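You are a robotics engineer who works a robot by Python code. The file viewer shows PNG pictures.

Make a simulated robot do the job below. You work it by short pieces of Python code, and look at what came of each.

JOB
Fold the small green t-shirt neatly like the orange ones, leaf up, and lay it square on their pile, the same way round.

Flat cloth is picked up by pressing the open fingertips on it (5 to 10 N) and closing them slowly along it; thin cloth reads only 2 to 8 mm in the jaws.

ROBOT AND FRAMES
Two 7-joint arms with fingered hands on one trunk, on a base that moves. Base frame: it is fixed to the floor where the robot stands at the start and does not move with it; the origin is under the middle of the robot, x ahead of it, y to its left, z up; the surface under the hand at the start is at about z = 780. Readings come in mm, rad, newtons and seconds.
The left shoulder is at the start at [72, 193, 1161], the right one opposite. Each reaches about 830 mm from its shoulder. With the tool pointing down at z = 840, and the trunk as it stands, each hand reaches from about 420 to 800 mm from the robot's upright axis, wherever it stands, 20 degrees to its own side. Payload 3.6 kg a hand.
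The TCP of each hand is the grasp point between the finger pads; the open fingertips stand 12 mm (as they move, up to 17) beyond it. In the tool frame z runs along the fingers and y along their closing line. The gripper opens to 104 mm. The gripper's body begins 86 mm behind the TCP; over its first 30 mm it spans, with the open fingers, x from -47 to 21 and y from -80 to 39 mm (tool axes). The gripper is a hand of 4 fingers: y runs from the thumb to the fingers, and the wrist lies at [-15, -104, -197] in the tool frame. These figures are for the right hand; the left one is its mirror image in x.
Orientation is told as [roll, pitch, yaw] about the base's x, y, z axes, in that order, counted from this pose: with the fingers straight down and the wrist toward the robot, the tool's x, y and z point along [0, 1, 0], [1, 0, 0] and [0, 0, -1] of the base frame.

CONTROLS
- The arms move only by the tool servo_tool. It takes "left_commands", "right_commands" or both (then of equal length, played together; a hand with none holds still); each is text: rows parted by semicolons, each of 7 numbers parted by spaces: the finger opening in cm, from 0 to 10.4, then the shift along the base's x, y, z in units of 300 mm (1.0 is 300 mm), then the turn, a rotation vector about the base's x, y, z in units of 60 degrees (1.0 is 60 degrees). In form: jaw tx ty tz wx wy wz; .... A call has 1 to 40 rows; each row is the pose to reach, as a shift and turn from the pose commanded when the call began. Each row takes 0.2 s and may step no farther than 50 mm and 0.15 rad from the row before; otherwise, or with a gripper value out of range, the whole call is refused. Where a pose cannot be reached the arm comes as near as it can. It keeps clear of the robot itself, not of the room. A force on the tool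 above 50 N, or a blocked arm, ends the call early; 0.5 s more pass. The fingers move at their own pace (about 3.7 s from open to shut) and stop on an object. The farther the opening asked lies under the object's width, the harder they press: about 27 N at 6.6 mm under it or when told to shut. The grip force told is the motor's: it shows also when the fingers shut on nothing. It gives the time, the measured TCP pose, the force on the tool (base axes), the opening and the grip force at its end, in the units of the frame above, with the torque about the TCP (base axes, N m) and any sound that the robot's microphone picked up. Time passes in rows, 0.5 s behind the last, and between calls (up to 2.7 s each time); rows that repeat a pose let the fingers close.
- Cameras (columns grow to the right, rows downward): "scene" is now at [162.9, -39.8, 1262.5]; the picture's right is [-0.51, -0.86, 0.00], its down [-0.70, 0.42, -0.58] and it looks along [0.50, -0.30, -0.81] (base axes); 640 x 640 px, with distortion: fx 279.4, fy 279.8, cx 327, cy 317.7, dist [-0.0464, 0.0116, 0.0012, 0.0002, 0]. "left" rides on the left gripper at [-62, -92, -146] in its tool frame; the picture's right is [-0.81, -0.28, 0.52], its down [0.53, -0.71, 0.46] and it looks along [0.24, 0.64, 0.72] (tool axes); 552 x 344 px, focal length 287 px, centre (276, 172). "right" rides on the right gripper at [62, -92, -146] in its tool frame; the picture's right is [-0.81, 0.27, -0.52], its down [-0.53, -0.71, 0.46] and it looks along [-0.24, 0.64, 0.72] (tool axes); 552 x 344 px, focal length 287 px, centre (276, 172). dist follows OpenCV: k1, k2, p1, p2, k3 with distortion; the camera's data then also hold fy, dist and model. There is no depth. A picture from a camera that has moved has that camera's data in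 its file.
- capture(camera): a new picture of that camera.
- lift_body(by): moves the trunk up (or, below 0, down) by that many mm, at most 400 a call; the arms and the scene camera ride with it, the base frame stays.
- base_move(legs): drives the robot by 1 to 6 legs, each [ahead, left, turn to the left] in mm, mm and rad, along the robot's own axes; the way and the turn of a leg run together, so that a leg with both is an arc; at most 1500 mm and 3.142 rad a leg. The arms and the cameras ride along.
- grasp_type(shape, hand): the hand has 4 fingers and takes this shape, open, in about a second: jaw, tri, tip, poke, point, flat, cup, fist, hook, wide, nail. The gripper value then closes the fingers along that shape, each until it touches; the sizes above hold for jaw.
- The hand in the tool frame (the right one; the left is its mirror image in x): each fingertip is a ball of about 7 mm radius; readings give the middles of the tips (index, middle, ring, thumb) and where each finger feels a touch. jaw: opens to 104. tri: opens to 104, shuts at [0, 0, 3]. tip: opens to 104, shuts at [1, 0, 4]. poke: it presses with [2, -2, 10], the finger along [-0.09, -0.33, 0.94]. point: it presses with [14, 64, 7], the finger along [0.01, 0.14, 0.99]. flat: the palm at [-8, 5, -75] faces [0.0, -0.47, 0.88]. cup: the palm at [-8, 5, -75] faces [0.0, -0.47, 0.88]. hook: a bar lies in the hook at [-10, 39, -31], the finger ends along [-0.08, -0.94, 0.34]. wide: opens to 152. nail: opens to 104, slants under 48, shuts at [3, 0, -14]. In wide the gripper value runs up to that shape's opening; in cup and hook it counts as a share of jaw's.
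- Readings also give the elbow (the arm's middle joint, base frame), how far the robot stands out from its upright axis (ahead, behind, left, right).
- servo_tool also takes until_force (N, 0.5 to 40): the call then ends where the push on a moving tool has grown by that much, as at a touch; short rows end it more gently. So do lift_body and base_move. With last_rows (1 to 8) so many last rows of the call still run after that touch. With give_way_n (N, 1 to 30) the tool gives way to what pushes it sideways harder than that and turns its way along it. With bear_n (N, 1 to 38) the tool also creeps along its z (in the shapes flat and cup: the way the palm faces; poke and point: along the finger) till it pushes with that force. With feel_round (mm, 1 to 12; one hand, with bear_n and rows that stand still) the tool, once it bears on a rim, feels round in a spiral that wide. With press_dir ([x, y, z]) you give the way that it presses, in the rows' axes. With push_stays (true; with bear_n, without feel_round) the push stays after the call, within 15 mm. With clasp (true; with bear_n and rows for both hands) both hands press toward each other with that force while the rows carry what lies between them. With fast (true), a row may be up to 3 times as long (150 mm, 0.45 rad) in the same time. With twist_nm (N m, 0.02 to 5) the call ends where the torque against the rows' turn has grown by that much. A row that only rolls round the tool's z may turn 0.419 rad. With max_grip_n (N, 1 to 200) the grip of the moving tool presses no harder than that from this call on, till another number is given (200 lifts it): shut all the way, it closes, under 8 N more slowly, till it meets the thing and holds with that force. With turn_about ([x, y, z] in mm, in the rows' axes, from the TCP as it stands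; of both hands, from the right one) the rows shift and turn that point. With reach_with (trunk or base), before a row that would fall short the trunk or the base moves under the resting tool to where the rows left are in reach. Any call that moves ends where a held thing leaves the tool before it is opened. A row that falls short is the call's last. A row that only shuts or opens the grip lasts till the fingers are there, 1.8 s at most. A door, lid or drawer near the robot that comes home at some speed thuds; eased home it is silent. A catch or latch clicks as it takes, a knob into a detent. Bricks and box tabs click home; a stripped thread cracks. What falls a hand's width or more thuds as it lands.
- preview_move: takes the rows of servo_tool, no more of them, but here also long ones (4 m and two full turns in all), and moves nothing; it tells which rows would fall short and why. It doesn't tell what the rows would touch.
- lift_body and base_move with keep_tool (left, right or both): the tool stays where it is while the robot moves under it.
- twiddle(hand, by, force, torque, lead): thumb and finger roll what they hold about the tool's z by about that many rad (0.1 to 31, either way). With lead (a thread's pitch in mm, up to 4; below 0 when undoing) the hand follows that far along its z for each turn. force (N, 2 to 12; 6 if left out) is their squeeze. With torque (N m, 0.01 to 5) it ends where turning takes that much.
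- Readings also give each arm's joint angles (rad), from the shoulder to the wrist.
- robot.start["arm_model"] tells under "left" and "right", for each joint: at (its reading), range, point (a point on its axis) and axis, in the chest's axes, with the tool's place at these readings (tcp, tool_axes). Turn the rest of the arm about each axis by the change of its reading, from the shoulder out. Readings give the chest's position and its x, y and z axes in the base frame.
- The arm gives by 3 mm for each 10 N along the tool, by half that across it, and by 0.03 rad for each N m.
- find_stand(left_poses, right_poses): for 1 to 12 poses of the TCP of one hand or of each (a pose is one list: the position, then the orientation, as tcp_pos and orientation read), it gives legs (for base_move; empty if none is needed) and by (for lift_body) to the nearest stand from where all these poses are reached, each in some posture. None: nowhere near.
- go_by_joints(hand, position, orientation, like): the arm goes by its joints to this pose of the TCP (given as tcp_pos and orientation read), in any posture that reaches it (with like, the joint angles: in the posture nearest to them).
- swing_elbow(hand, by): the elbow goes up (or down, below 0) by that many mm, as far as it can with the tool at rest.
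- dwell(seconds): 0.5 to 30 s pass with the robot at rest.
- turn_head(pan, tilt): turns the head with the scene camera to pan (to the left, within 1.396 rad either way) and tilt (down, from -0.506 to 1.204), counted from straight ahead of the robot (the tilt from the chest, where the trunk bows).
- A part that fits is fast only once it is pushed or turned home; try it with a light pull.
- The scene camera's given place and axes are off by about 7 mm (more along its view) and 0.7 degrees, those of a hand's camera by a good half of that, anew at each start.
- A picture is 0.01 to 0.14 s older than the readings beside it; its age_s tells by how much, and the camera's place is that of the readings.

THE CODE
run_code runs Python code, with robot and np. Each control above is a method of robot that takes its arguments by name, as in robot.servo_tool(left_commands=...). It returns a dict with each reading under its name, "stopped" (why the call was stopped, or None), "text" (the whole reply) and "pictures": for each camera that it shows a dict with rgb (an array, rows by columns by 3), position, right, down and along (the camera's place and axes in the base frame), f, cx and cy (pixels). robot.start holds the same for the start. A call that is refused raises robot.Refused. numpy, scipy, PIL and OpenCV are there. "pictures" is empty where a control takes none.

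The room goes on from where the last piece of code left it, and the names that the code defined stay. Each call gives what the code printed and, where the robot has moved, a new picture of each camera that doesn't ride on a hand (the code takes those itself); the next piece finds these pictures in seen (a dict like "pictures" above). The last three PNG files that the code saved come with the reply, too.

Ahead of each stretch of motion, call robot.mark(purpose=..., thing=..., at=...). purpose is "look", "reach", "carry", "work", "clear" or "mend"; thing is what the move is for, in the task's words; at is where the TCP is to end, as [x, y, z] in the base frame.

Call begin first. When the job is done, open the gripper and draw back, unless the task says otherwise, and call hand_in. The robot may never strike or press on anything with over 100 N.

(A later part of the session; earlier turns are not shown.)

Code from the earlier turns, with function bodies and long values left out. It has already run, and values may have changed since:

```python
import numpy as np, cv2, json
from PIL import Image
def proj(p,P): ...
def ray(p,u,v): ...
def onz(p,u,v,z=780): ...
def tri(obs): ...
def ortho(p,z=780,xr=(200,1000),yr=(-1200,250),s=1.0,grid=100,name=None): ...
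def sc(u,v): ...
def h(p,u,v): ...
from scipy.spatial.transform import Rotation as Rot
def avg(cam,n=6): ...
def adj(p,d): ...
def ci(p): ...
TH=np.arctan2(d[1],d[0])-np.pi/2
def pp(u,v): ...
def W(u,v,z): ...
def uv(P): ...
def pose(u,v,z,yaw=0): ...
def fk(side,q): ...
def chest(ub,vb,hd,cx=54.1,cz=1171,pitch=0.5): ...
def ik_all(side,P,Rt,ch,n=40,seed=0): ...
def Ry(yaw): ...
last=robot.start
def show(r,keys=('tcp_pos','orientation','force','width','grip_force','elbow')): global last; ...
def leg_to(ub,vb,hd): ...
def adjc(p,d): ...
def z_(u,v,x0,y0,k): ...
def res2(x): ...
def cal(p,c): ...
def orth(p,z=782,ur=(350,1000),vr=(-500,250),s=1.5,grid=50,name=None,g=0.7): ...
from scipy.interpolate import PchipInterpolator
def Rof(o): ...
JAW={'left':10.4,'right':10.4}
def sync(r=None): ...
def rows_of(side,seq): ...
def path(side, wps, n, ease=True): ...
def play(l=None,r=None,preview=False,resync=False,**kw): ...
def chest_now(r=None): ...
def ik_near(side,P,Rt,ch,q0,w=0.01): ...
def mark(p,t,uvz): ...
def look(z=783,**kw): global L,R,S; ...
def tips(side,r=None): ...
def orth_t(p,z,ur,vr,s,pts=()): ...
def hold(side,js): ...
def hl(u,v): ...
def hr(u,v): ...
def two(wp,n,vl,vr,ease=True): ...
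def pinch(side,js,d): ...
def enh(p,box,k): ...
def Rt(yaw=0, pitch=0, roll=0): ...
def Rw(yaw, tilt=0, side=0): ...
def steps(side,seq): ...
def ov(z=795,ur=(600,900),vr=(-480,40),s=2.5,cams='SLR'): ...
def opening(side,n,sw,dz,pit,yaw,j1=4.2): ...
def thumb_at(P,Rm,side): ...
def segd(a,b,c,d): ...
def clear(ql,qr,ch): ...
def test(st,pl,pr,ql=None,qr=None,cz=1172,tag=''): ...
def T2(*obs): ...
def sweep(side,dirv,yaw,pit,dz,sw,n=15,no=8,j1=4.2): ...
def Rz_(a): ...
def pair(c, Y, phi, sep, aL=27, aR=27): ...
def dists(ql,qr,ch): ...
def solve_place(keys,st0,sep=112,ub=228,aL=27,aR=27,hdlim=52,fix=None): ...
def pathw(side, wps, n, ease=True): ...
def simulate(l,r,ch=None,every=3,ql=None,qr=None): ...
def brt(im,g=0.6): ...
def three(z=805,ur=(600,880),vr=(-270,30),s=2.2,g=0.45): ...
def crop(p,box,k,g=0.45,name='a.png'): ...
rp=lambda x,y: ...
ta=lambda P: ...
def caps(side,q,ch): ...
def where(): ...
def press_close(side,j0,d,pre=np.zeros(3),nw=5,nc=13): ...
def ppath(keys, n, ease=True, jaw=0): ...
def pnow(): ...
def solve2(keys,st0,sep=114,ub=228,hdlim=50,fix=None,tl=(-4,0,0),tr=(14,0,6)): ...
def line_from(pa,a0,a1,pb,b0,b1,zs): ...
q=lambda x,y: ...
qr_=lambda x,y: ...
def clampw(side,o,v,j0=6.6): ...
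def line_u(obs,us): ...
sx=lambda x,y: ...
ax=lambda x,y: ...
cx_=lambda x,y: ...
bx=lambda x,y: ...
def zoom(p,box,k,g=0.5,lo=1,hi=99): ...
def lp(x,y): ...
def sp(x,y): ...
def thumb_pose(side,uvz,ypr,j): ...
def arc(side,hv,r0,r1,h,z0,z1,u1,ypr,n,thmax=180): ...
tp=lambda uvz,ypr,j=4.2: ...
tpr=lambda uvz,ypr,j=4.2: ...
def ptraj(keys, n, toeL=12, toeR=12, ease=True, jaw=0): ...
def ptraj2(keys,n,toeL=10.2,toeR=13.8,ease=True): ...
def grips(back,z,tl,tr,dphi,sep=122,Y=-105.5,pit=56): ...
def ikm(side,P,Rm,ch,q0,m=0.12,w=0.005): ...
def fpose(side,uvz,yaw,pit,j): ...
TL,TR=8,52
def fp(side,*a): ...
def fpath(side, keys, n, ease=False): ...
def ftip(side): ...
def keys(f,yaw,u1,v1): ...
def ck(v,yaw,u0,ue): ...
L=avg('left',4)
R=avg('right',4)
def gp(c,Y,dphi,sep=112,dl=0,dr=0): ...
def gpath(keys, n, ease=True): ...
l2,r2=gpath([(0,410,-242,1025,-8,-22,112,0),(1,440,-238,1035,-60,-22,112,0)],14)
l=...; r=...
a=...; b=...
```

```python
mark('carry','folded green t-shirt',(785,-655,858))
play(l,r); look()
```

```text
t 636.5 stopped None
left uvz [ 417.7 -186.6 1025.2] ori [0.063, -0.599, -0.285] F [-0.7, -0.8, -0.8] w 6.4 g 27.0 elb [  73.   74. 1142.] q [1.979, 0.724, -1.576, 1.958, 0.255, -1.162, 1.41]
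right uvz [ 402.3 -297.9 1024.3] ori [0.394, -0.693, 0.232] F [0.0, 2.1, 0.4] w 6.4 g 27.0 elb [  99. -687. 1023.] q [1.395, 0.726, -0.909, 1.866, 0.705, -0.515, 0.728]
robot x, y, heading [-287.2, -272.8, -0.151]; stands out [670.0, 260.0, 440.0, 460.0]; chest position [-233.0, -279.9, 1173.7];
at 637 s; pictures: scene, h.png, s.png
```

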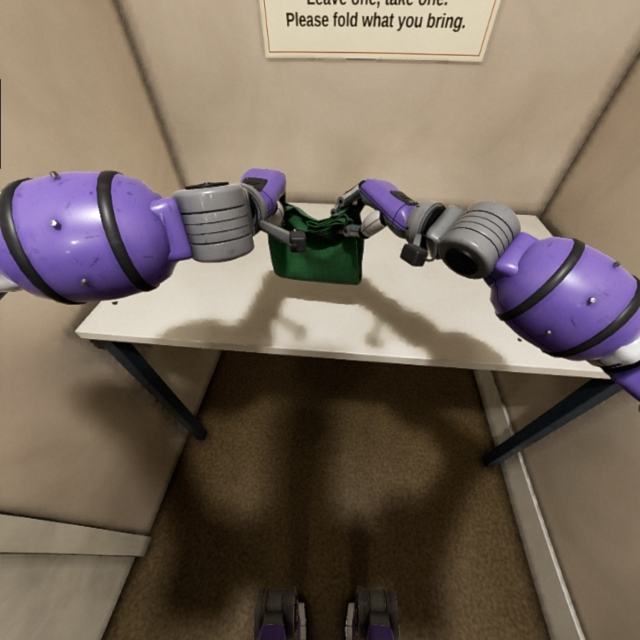

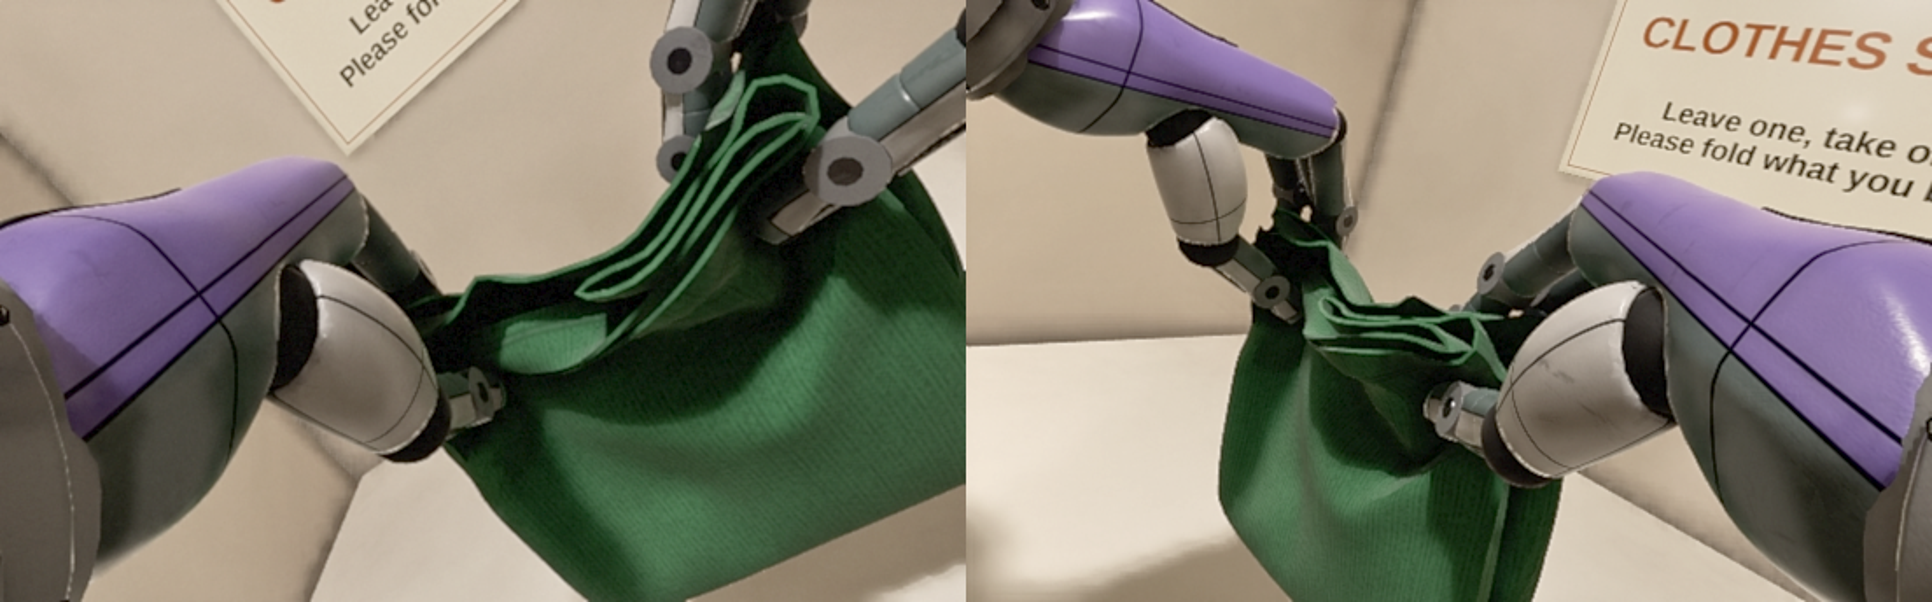

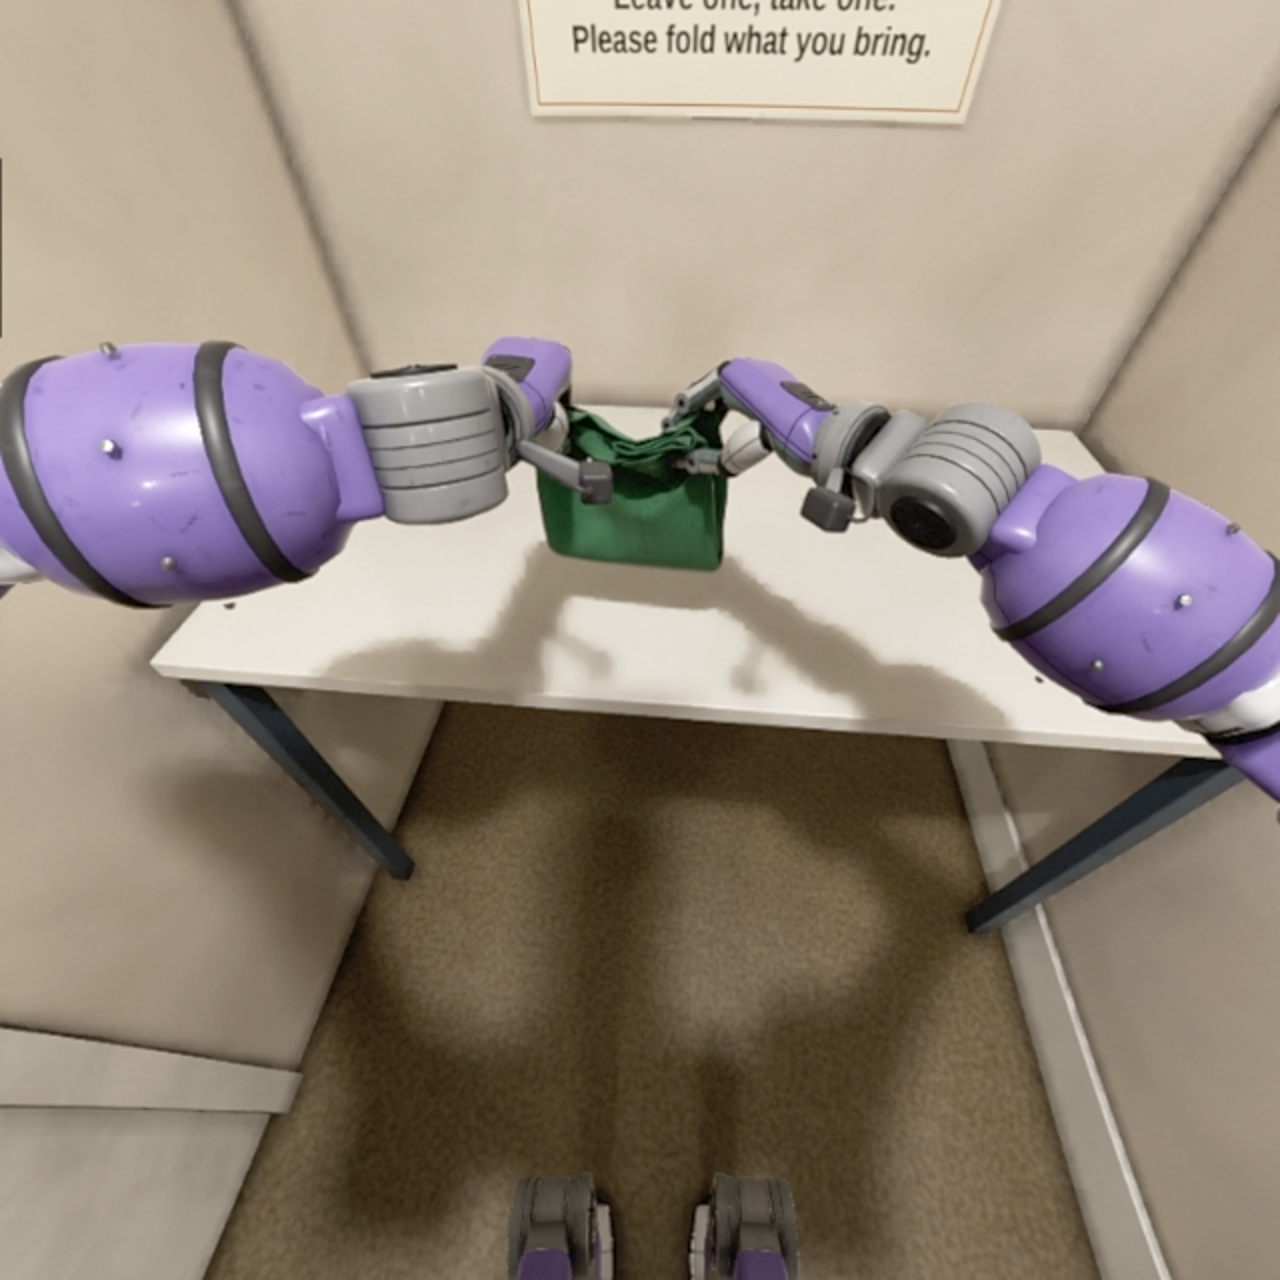

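```python
l2,r2=gpath([(0,410,-242,1025,-8,-22,112,0),(1,440,-238,1035,-60,-22,112,0)],14)
print(steps('left',l2),steps('right',r2))
play(l2,r2,preview=True)
ql,qr=simulate(l2,r2,every=1)
# where hands arrive after the base move
def arrive(c,Y,ub,vb,hd):
    b0=np.array([-213,-334.]); h0=5.2
    d=np.array(c[:2])-b0; a=np.radians(hd-h0); M=np.array([[np.cos(a),-np.sin(a)],[np.sin(a),np.cos(a)]])
    return np.array([ub,vb])+M@d, Y+hd-h0
print(arrive((440,-238),-60,212,-395,-39.5), leg_to(212,-395,-39.5))
```

```text
(np.float64(6.875335085358974), 0.08070239631670582) (np.float64(3.4368591974938862), 0.08070239631670577)
every row is in reach
left fingertips at the last pose, as now bent (base frame): [[428.0, -334.0, 1039.0], [439.0, -325.0, 1038.0], [450.0, -315.0, 1039.0], [420.0, -320.0, 1031.0]]
right fingertips at the last pose, as now bent (base frame): [[332.0, -351.0, 1043.0], [324.0, -368.0, 1036.0], [310.0, -380.0, 1029.0], [316.0, -348.0, 1034.0]]
0 0.0 [ 2.   0.7 -1.6  1.9  0.3 -1.1  1.4] 0.0 [ 1.4  0.7 -0.9  1.9  0.6 -0.6  0.8] arm-arm 62 fing/fing vl 132 vr -737 umax 472 zmin 958
1 0.0 [ 2.   0.8 -1.6  1.9  0.3 -1.   1.4] 0.0 [ 1.3  0.7 -0.8  1.9  0.5 -0.7  0.9] arm-arm 62 fing/fing vl 136 vr -729 umax 477 zmin 947
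2 0.0 [ 2.   0.8 -1.6  1.9  0.3 -0.9  1.3] 0.0 [ 1.3  0.6 -0.8  2.   0.4 -0.7  0.9] arm-arm 62 fing/fing vl 139 vr -719 umax 483 zmin 936
3 0.0 [ 2.   0.8 -1.6  1.9  0.4 -0.8  1.3] 0.0 [ 1.2  0.6 -0.8  2.   0.3 -0.8  1. ] arm-arm 62 fing/fing vl 142 vr -707 umax 490 zmin 925
4 0.0 [ 2.   0.8 -1.6  1.8  0.4 -0.7  1.2] 0.0 [ 1.2  0.5 -0.8  2.   0.2 -0.9  1. ] arm-arm 62 fing/fing vl 144 vr -693 umax 496 zmin 915
5 0.0 [ 2.1  0.8 -1.7  1.7  0.5 -0.5  1.1] 0.0 [ 1.2  0.5 -0.8  2.   0.1 -1.   1.1] arm-arm 62 fing/fing vl 144 vr -677 umax 503 zmin 906
6 0.0 [ 2.1  0.8 -1.7  1.7  0.6 -0.4  1. ] 0.0 [ 1.2  0.4 -0.8  2.1 -0.1 -1.1  1.1] arm-arm 62 fing/fing vl 141 vr -659 umax 510 zmin 899
7 0.0 [ 2.2  0.7 -1.9  1.6  0.7 -0.2  1. ] 0.0 [ 1.2  0.4 -0.8  2.1 -0.2 -1.2  1.1] arm-arm 62 fing/fing vl 134 vr -641 umax 516 zmin 893
8 0.0 [ 2.3  0.7 -2.1  1.5  0.8 -0.   1. ] 0.0 [ 1.2  0.3 -0.8  2.  -0.3 -1.3  1.1] arm-arm 62 fing/fing vl 121 vr -622 umax 522 zmin 890
9 0.0 [ 2.4  0.6 -2.2  1.4  0.7  0.1  1.1] 0.0 [ 1.2  0.2 -0.8  2.  -0.3 -1.4  1.2] arm-arm 62 fing/fing vl 106 vr -604 umax 527 zmin 889
10 0.0 [ 2.4  0.6 -2.3  1.3  0.7  0.3  1.2] 0.0 [ 1.2  0.2 -0.8  2.  -0.4 -1.5  1.2] arm-arm 62 fing/fing vl 92 vr -588 umax 531 zmin 888
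11 0.0 [ 2.4  0.5 -2.4  1.2  0.7  0.4  1.2] 0.0 [ 1.2  0.1 -0.9  2.  -0.5 -1.5  1.2] arm-arm 62 fing/fing vl 80 vr -573 umax 535 zmin 889
12 0.0 [ 2.4  0.5 -2.4  1.2  0.7  0.5  1.2] 0.0 [ 1.2  0.1 -0.9  1.9 -0.5 -1.6  1.2] arm-arm 62 fing/fing vl 70 vr -566 umax 538 zmin 891
13 0.0 [ 2.4  0.4 -2.4  1.1  0.6  0.6  1.3] 0.0 [ 1.2  0.1 -0.9  1.9 -0.6 -1.6  1.2] arm-arm 62 fing/fing vl 63 vr -566 umax 540 zmin 893
(array([ 743.678, -786.08 ]), -104.7) [435.4330333839612, 68.4807637733467, -0.7809111863066338]
at 637 s; pictures: scene
```

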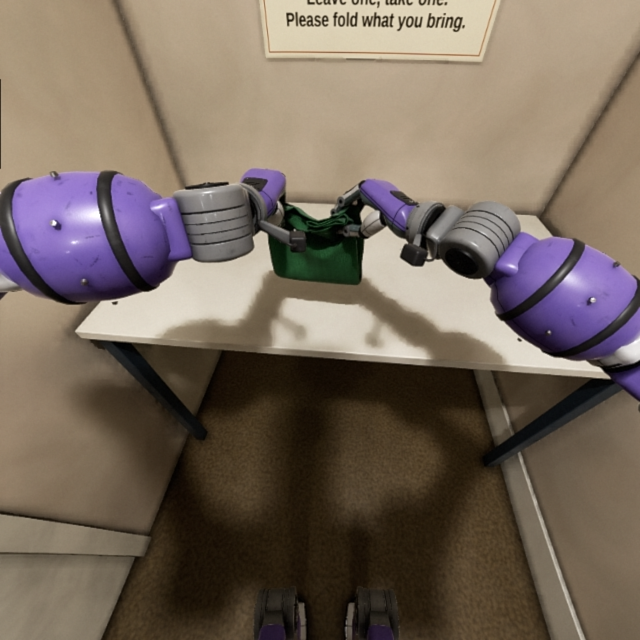

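```python
play(l2,r2); look()
```

```text
t 640.7 stopped None
left uvz [ 488.7 -209.6 1034.6] ori [0.061, -0.595, -1.197] F [-0.9, -0.7, -0.6] w 4.9 g 27.4 elb [ 111.    1. 1245.] q [2.423, 0.414, -2.47, 1.086, 0.752, 0.602, 1.218]
right uvz [ 392.4 -266.4 1034.6] ori [0.396, -0.693, -0.681] F [0.1, 1.1, -0.6] w 6.4 g 27.2 elb [  96. -492.  942.] q [1.22, 0.054, -0.859, 1.894, -0.599, -1.566, 1.197]
robot x, y, heading [-287.1, -272.8, -0.151]; stands out [750.0, 260.0, 380.0, 260.0]; chest position [-232.9, -279.7, 1173.8];
at 641 s; pictures: scene, h.png, s.png
```

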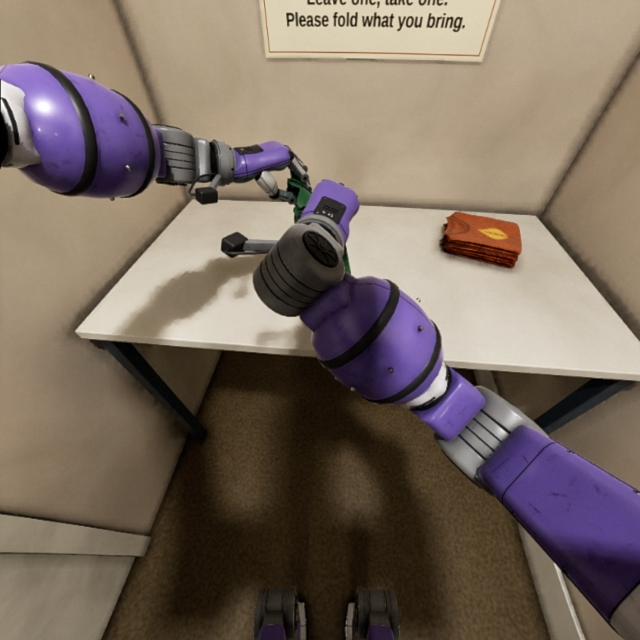

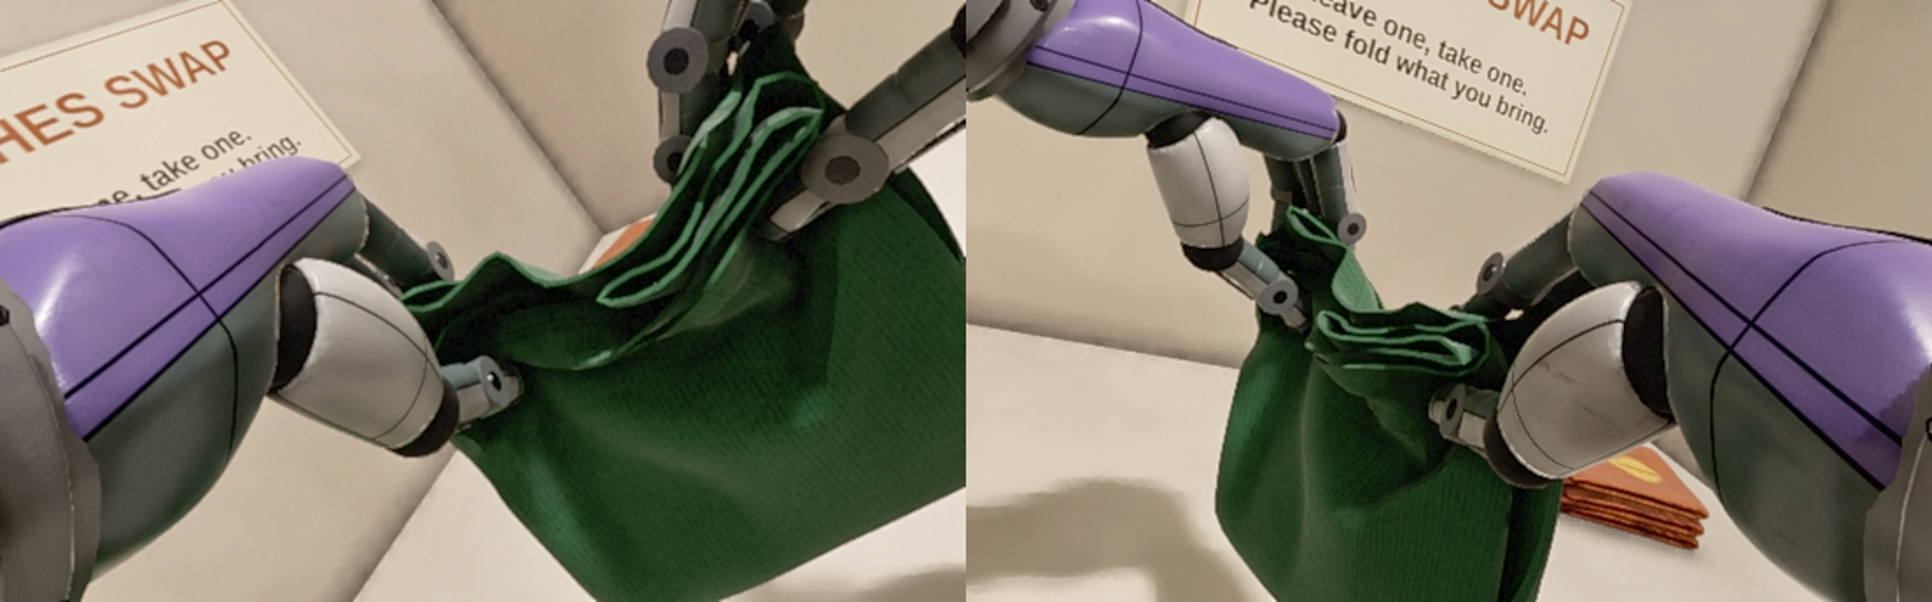

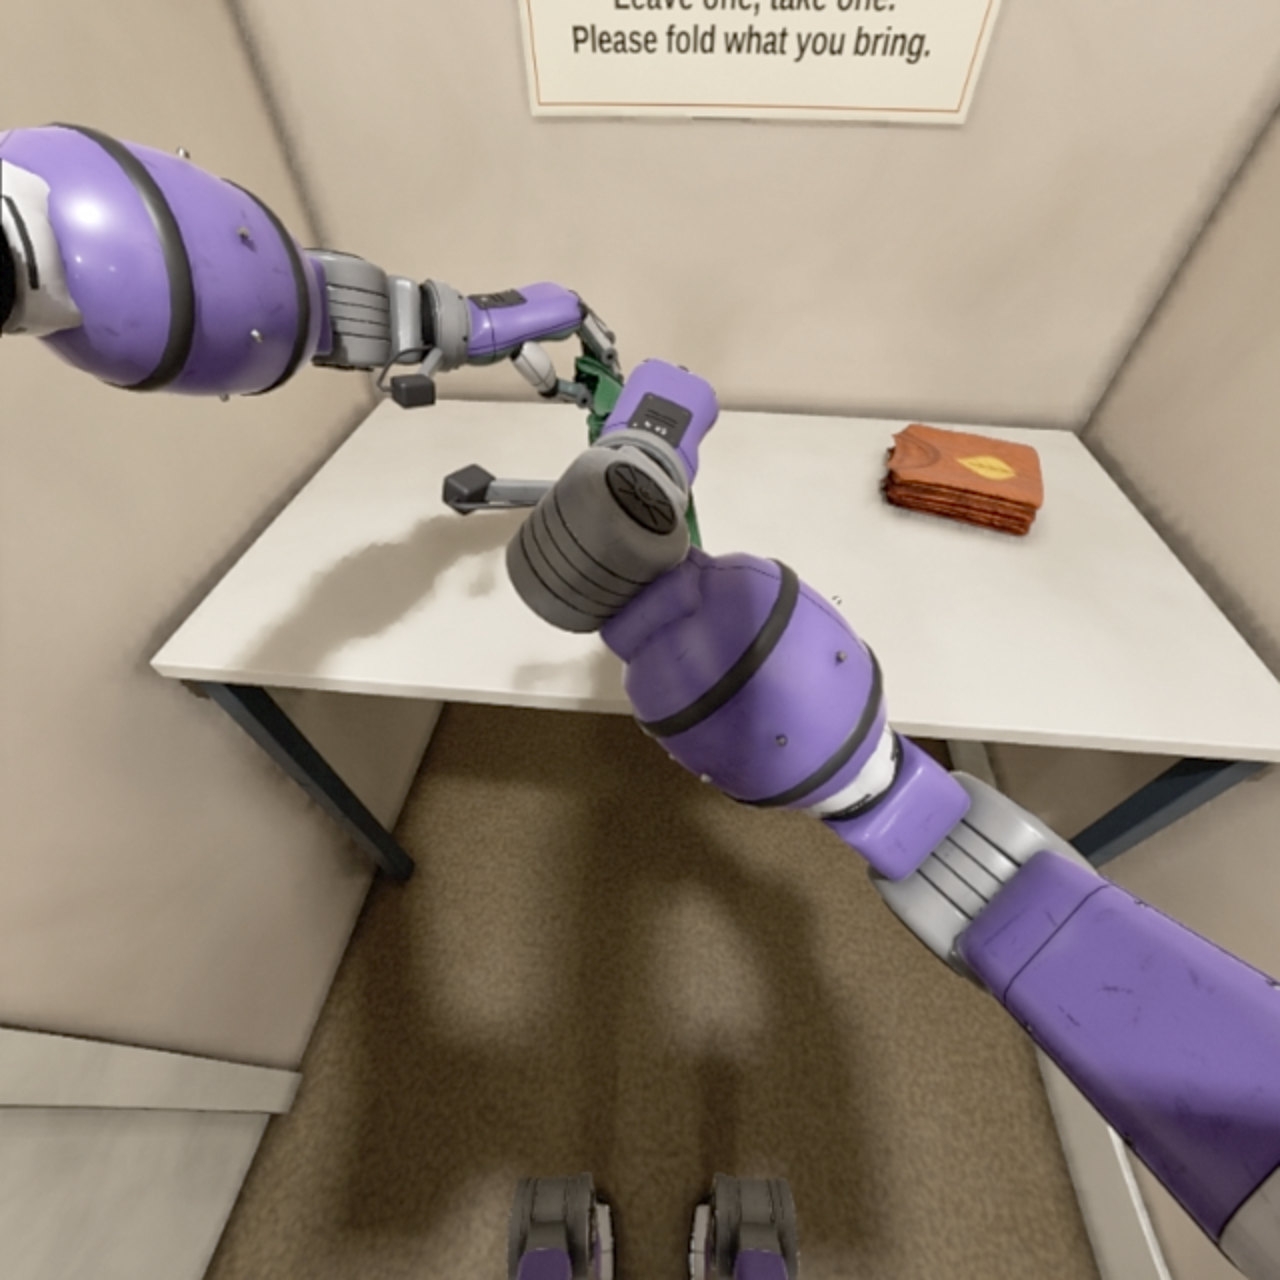

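```python
print(last['text'])
print(tips('left'),tips('right'))
im=np.hstack([np.array(zoom(L,(80,50,220,150),6)),np.array(zoom(R,(50,30,190,130),6))]) if True else None
Image.fromarray((255*(im/255.)**0.6).astype(np.uint8)).save('z.png')
```

```text
time_s: 640.7
left_tcp_pos: [424.1, -320.8, 1034.6]
left_orientation: [0.061, -0.595, -1.197]
left_force: [-0.9, -0.7, -0.6]
left_wrist_torque: [0.01, -0.08, 0.17]
left_width: 4.9
left_grip_force: 27.4
left_shape: jaw
left_fingertips: [[-9.3, 13.1, 5.0], [12.1, 7.8, 2.5], [27.2, 5.4, 0.0], [-9.8, -3.9, 0.8]]
left_joint angles: [2.423, 0.414, -2.47, 1.086, 0.752, 0.602, 1.218]
left_elbow: [108.0, -26.0, 1245.0]
right_tcp_pos: [317.0, -352.8, 1034.6]
right_orientation: [0.396, -0.693, -0.681]
right_force: [0.1, 1.1, -0.6]
right_wrist_torque: [-0.05, -0.02, -0.16]
right_width: 6.4
right_grip_force: 27.2
right_shape: jaw
right_fingertips: [[10.9, 13.9, 4.3], [-10.6, 13.2, 4.4], [-28.1, 6.6, 1.6], [2.8, -1.5, 0.0]]
right_joint angles: [1.22, 0.054, -0.859, 1.894, -0.599, -1.566, 1.197]
right_elbow: [-25.0, -501.0, 942.0]
left joints allow a turn about the tool's z of: [0.524, -2.793]
right joints allow a turn about the tool's z of: [1.222, -5.061]
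trunk travel left (down, up): [-398.0, 138.0]
robot x, y, heading: [-287.1, -272.8, -0.151]
stands out: [750.0, 260.0, 380.0, 260.0]
chest position: [-232.9, -279.7, 1173.8]
chest axes: [[0.8697, -0.1296, -0.4763], [0.1474, 0.9891, -0.0001], [0.4711, -0.0701, 0.8793]]
head pan, tilt: [0.0, 0.848]
[[ 489.471 -226.156 1037.34 ]
 [ 503.009 -208.577 1037.516]
 [ 512.928 -196.769 1039.   ]
 [ 479.369 -213.2   1031.258]] [[ 406.963 -260.223 1043.663]
 [ 402.92  -280.193 1036.764]
 [ 393.42  -294.764 1029.342]
 [ 391.872 -263.232 1034.473]]
at 641 s; pictures: z.png
```

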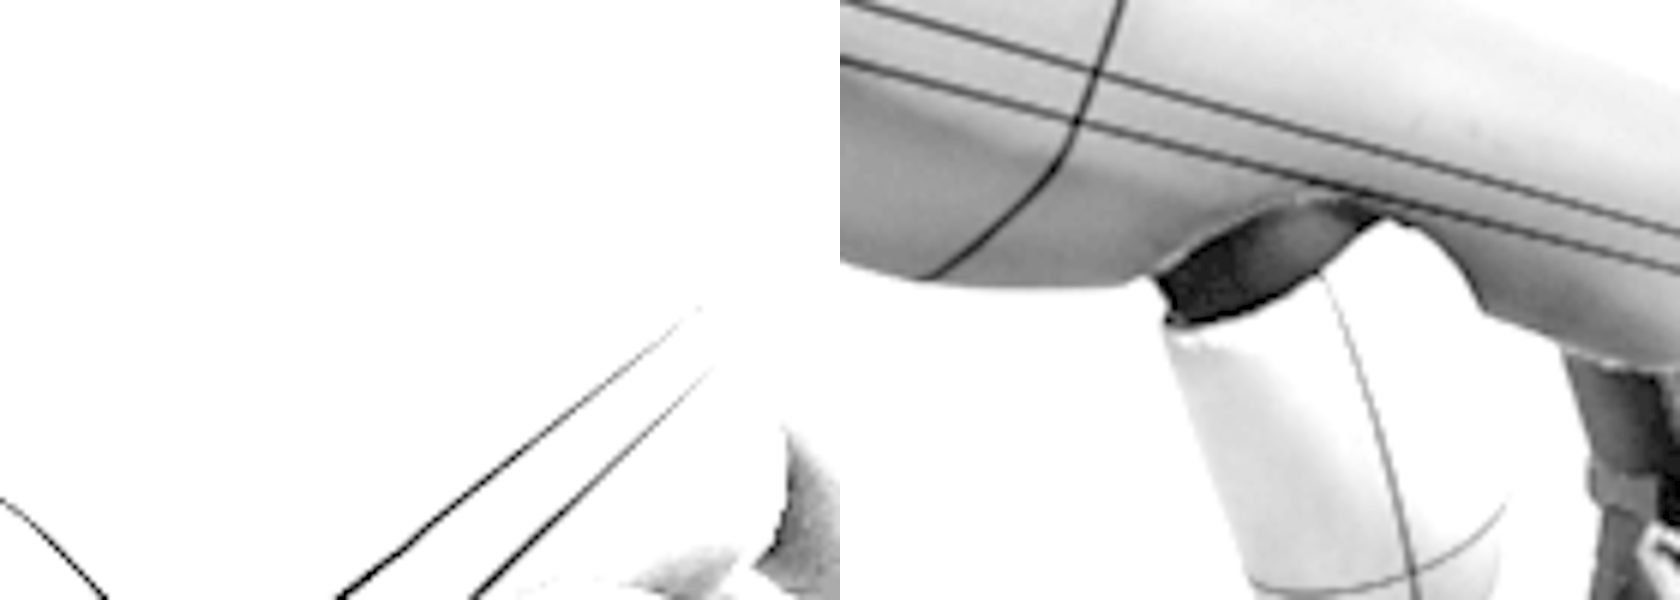

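```python
def crop(p,box,k,g=0.55):
    a=(255*(p['rgb']/255.)**g).astype(np.uint8)
    return np.array(Image.fromarray(a).crop(box).resize(((box[2]-box[0])*k,(box[3]-box[1])*k),Image.BICUBIC))
L=avg('left',4);R=avg('right',4);S=avg('scene',4)
Image.fromarray(np.hstack([crop(L,(200,110,360,270),6),crop(R,(120,90,280,250),6)])).save('z.png')
Image.fromarray(crop(S,(250,130,370,250),8)).save('z2.png')
```

```text
at 641 s; pictures: z.png, z2.png
```

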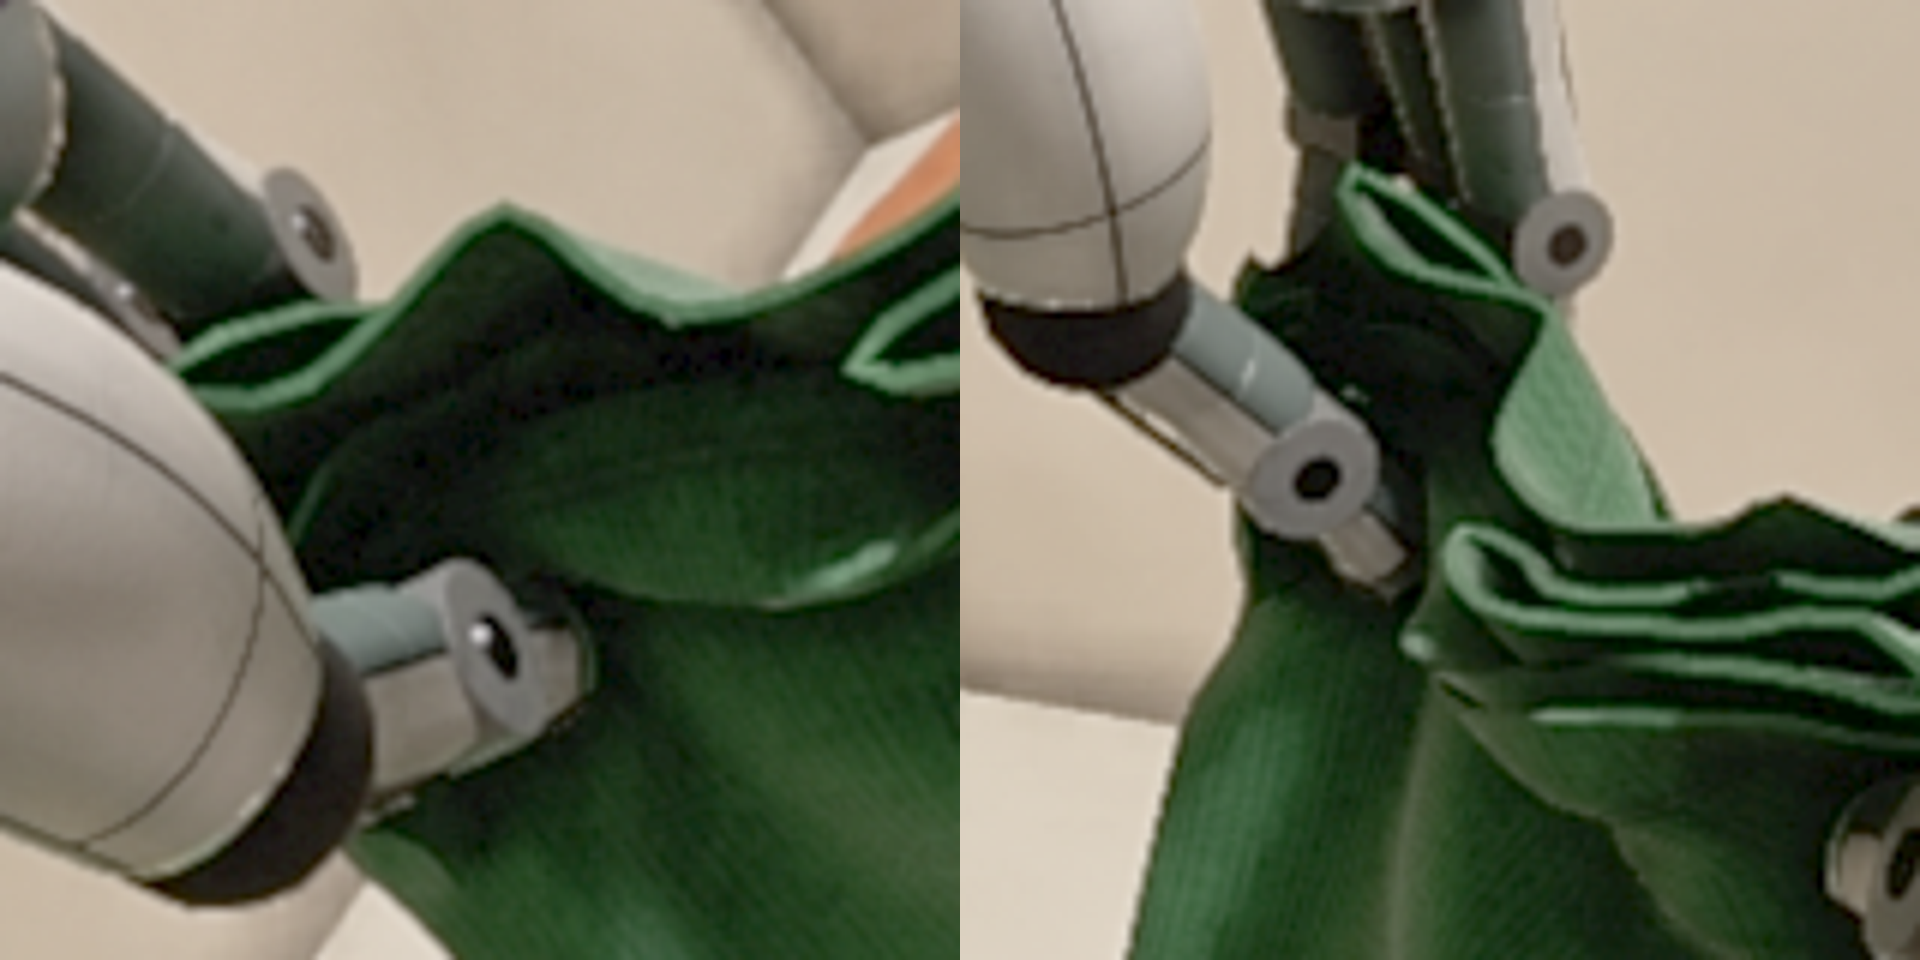

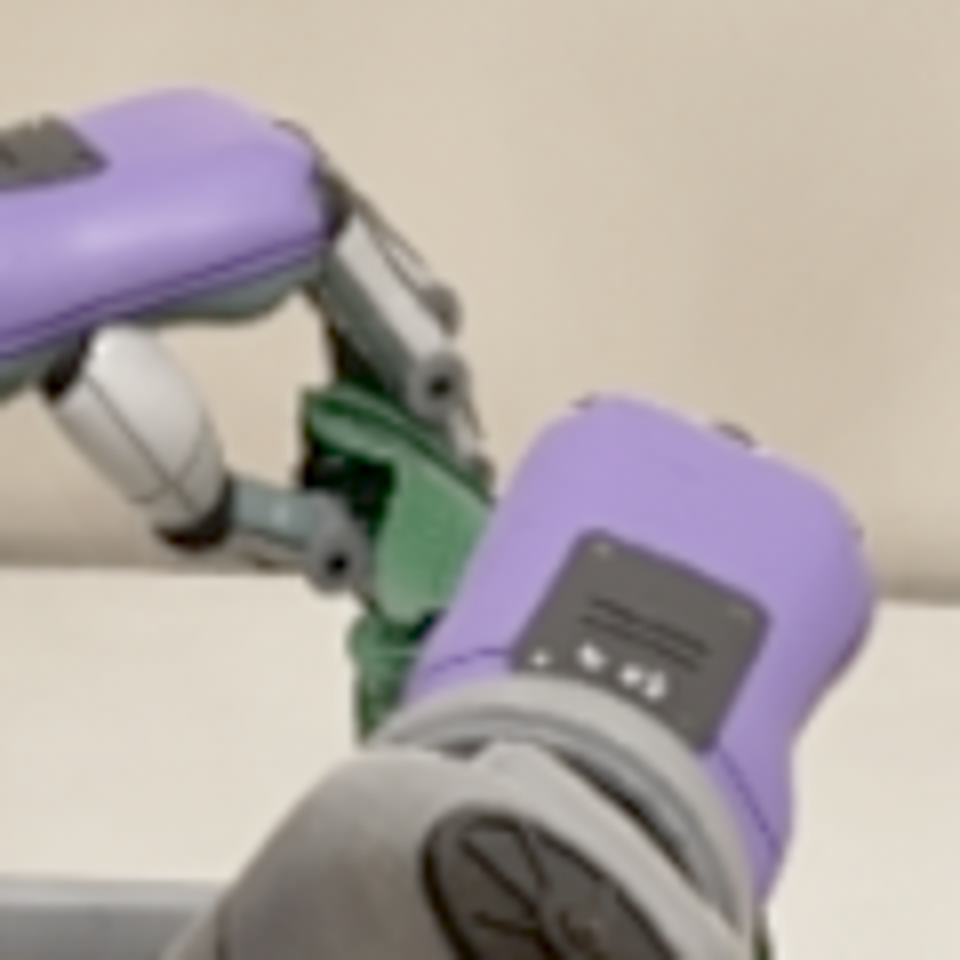

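```python
print(arrive((440,-238),-60,213,-400,-40))
leg=leg_to(213,-400,-40); print(leg)
res=robot.base_move(legs=[leg]); show(res); sync(res); where(); print(pnow())
print(last['left_fingertips'],last['right_fingertips'])
look()
```

```text
(array([ 741.245, -795.705]), -105.2)
[437.8060459884661, 65.77593951493553, -0.7896378325666055]
t 644.4 stopped None
left uvz [ 786.7 -813.6 1034.8] ori [0.063, -0.595, -1.993] F [-1.4, 0.4, -0.5] w 3.2 g 27.9 elb [ 674. -396. 1245.] q [2.423, 0.415, -2.47, 1.087, 0.754, 0.599, 1.216]
right uvz [ 678.8 -783.6 1035. ] ori [0.396, -0.695, -1.477] F [0.9, 0.4, -0.4] w 4.6 g 26.7 elb [ 311. -730.  942.] q [1.22, 0.054, -0.859, 1.895, -0.599, -1.567, 1.196]
robot x, y, heading [110.2, -433.5, -0.95]; stands out [750.0, 260.0, 380.0, 260.0]; chest position [138.9, -479.6, 1173.8]; 
base [ 211. -394.    0.] -40.5
(0, (np.float64(732.7650899558455), np.float64(-798.6043860648412), np.float64(1034.9)), np.float64(-105.53287854678983), 111.94306588619054, (np.float64(5.2), np.float64(34.1), np.float64(3.6)), (np.float64(34.8), np.float64(39.8), np.float64(22.7)))
[[-6.9, 13.2, 5.7], [9.6, 6.0, 1.8], [26.7, 3.6, -0.1], [-12.4, -3.5, 0.2]] [[6.6, 13.5, 4.5], [-10.0, 13.7, 6.9], [-28.3, 5.5, 1.1], [0.2, -2.7, -0.4]]
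at 647 s; pictures: scene, h.png, s.png
```

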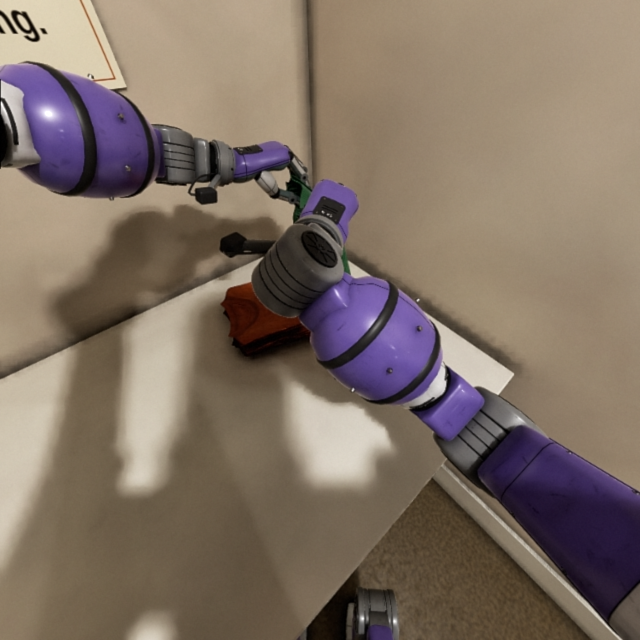

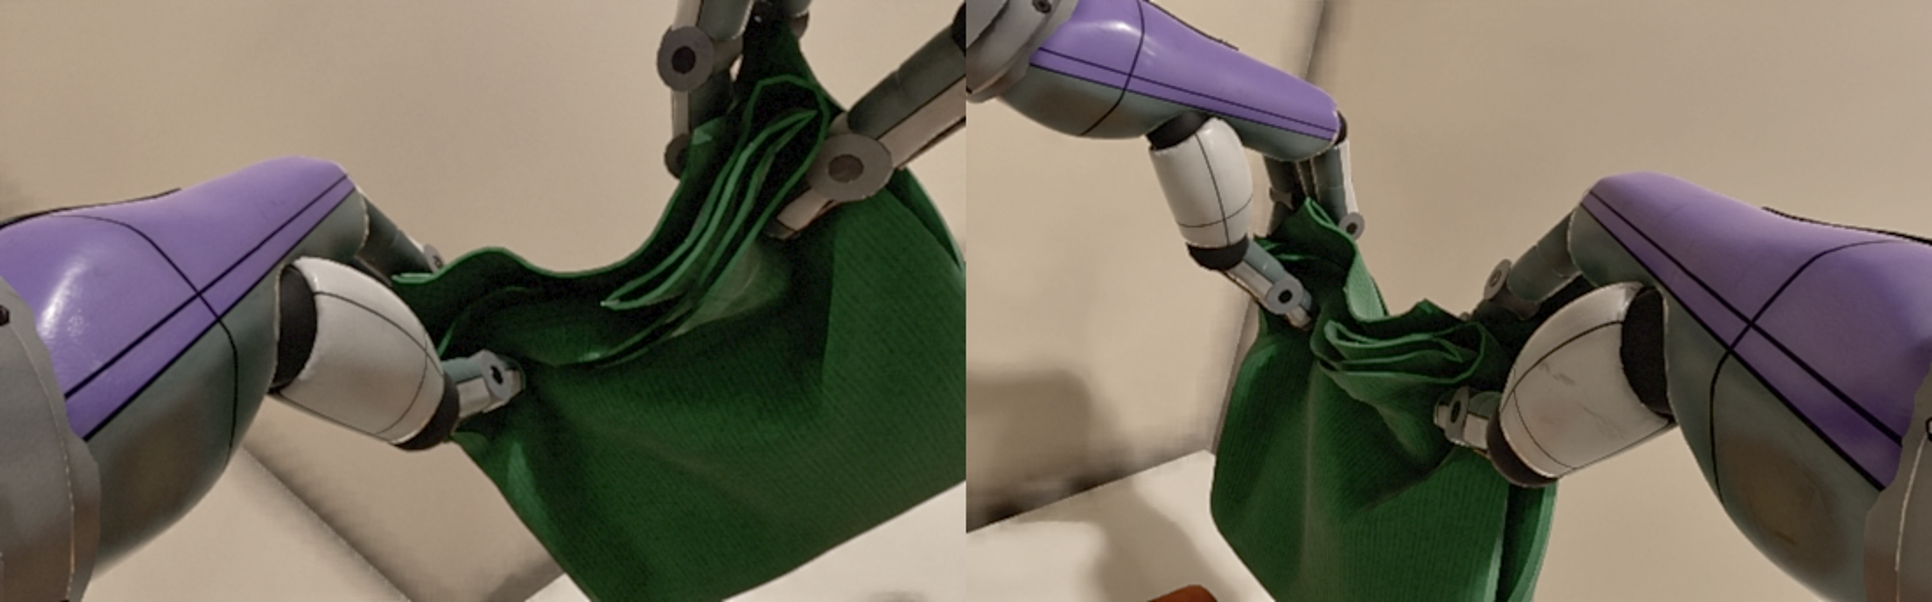

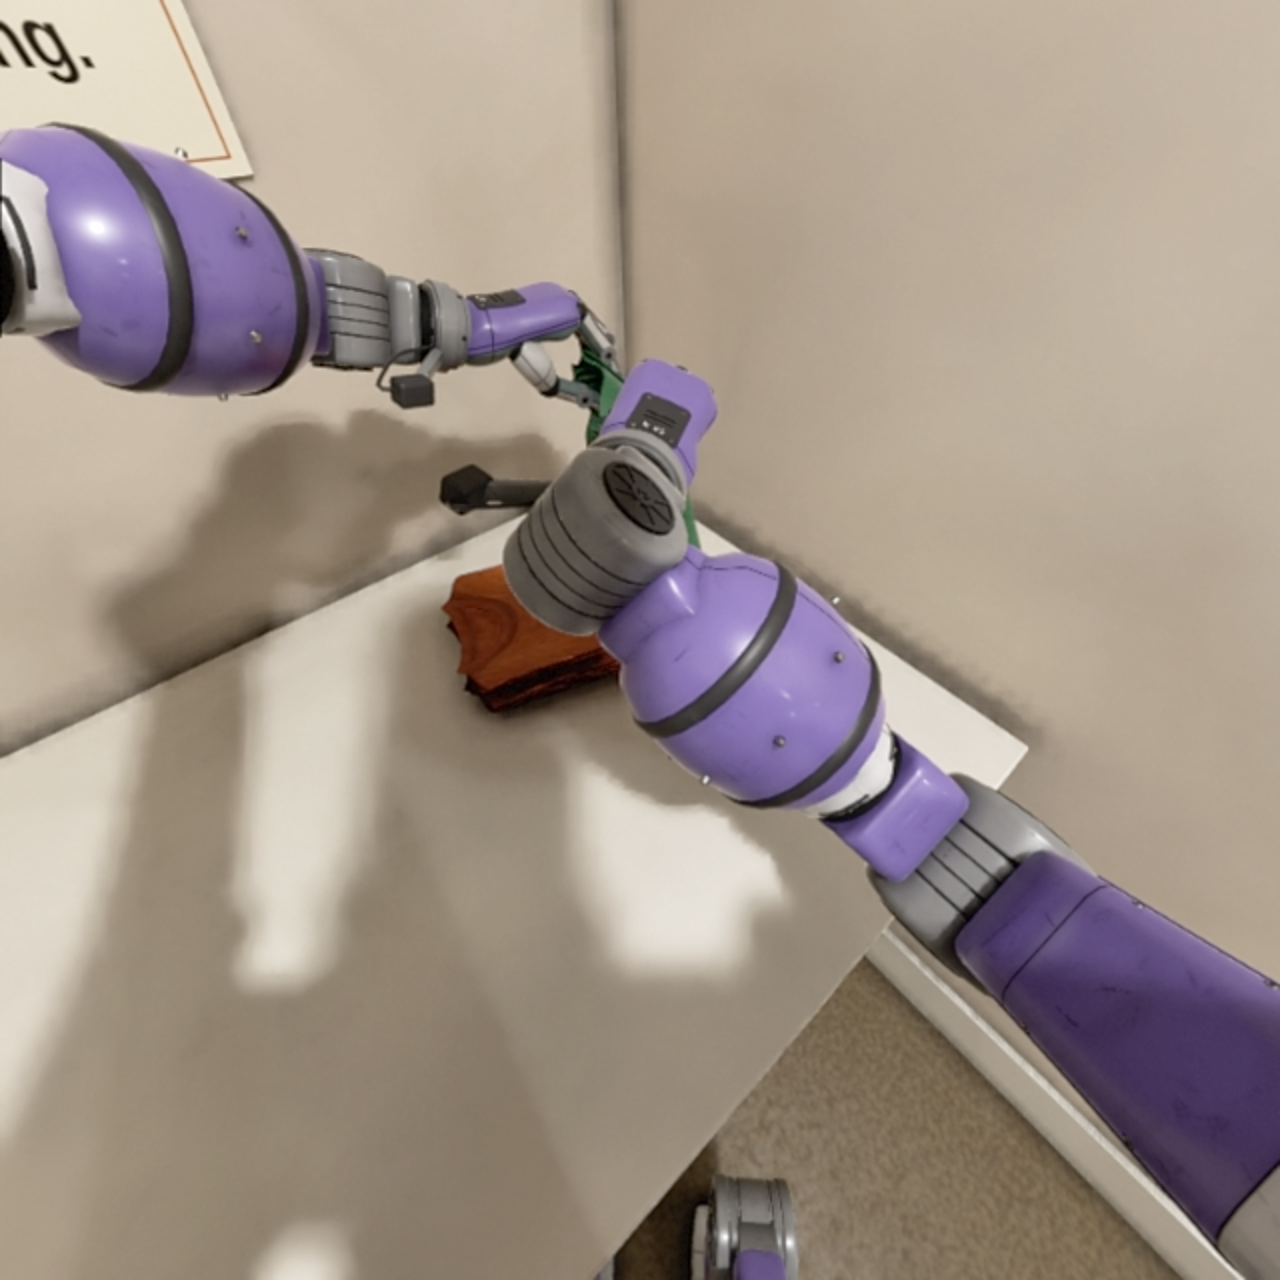

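```python
S=avg('scene',4)
orth(cal(S,'scene'),834,(600,950),(-900,-550),3,grid=50,g=0.45,name='o.png')
Image.fromarray(crop(L,(0,0,552,344),3)).save('l.png'); Image.fromarray(crop(R,(0,0,552,344),3)).save('r.png')
```

```text
at 647 s; pictures: o.png, l.png, r.png
```

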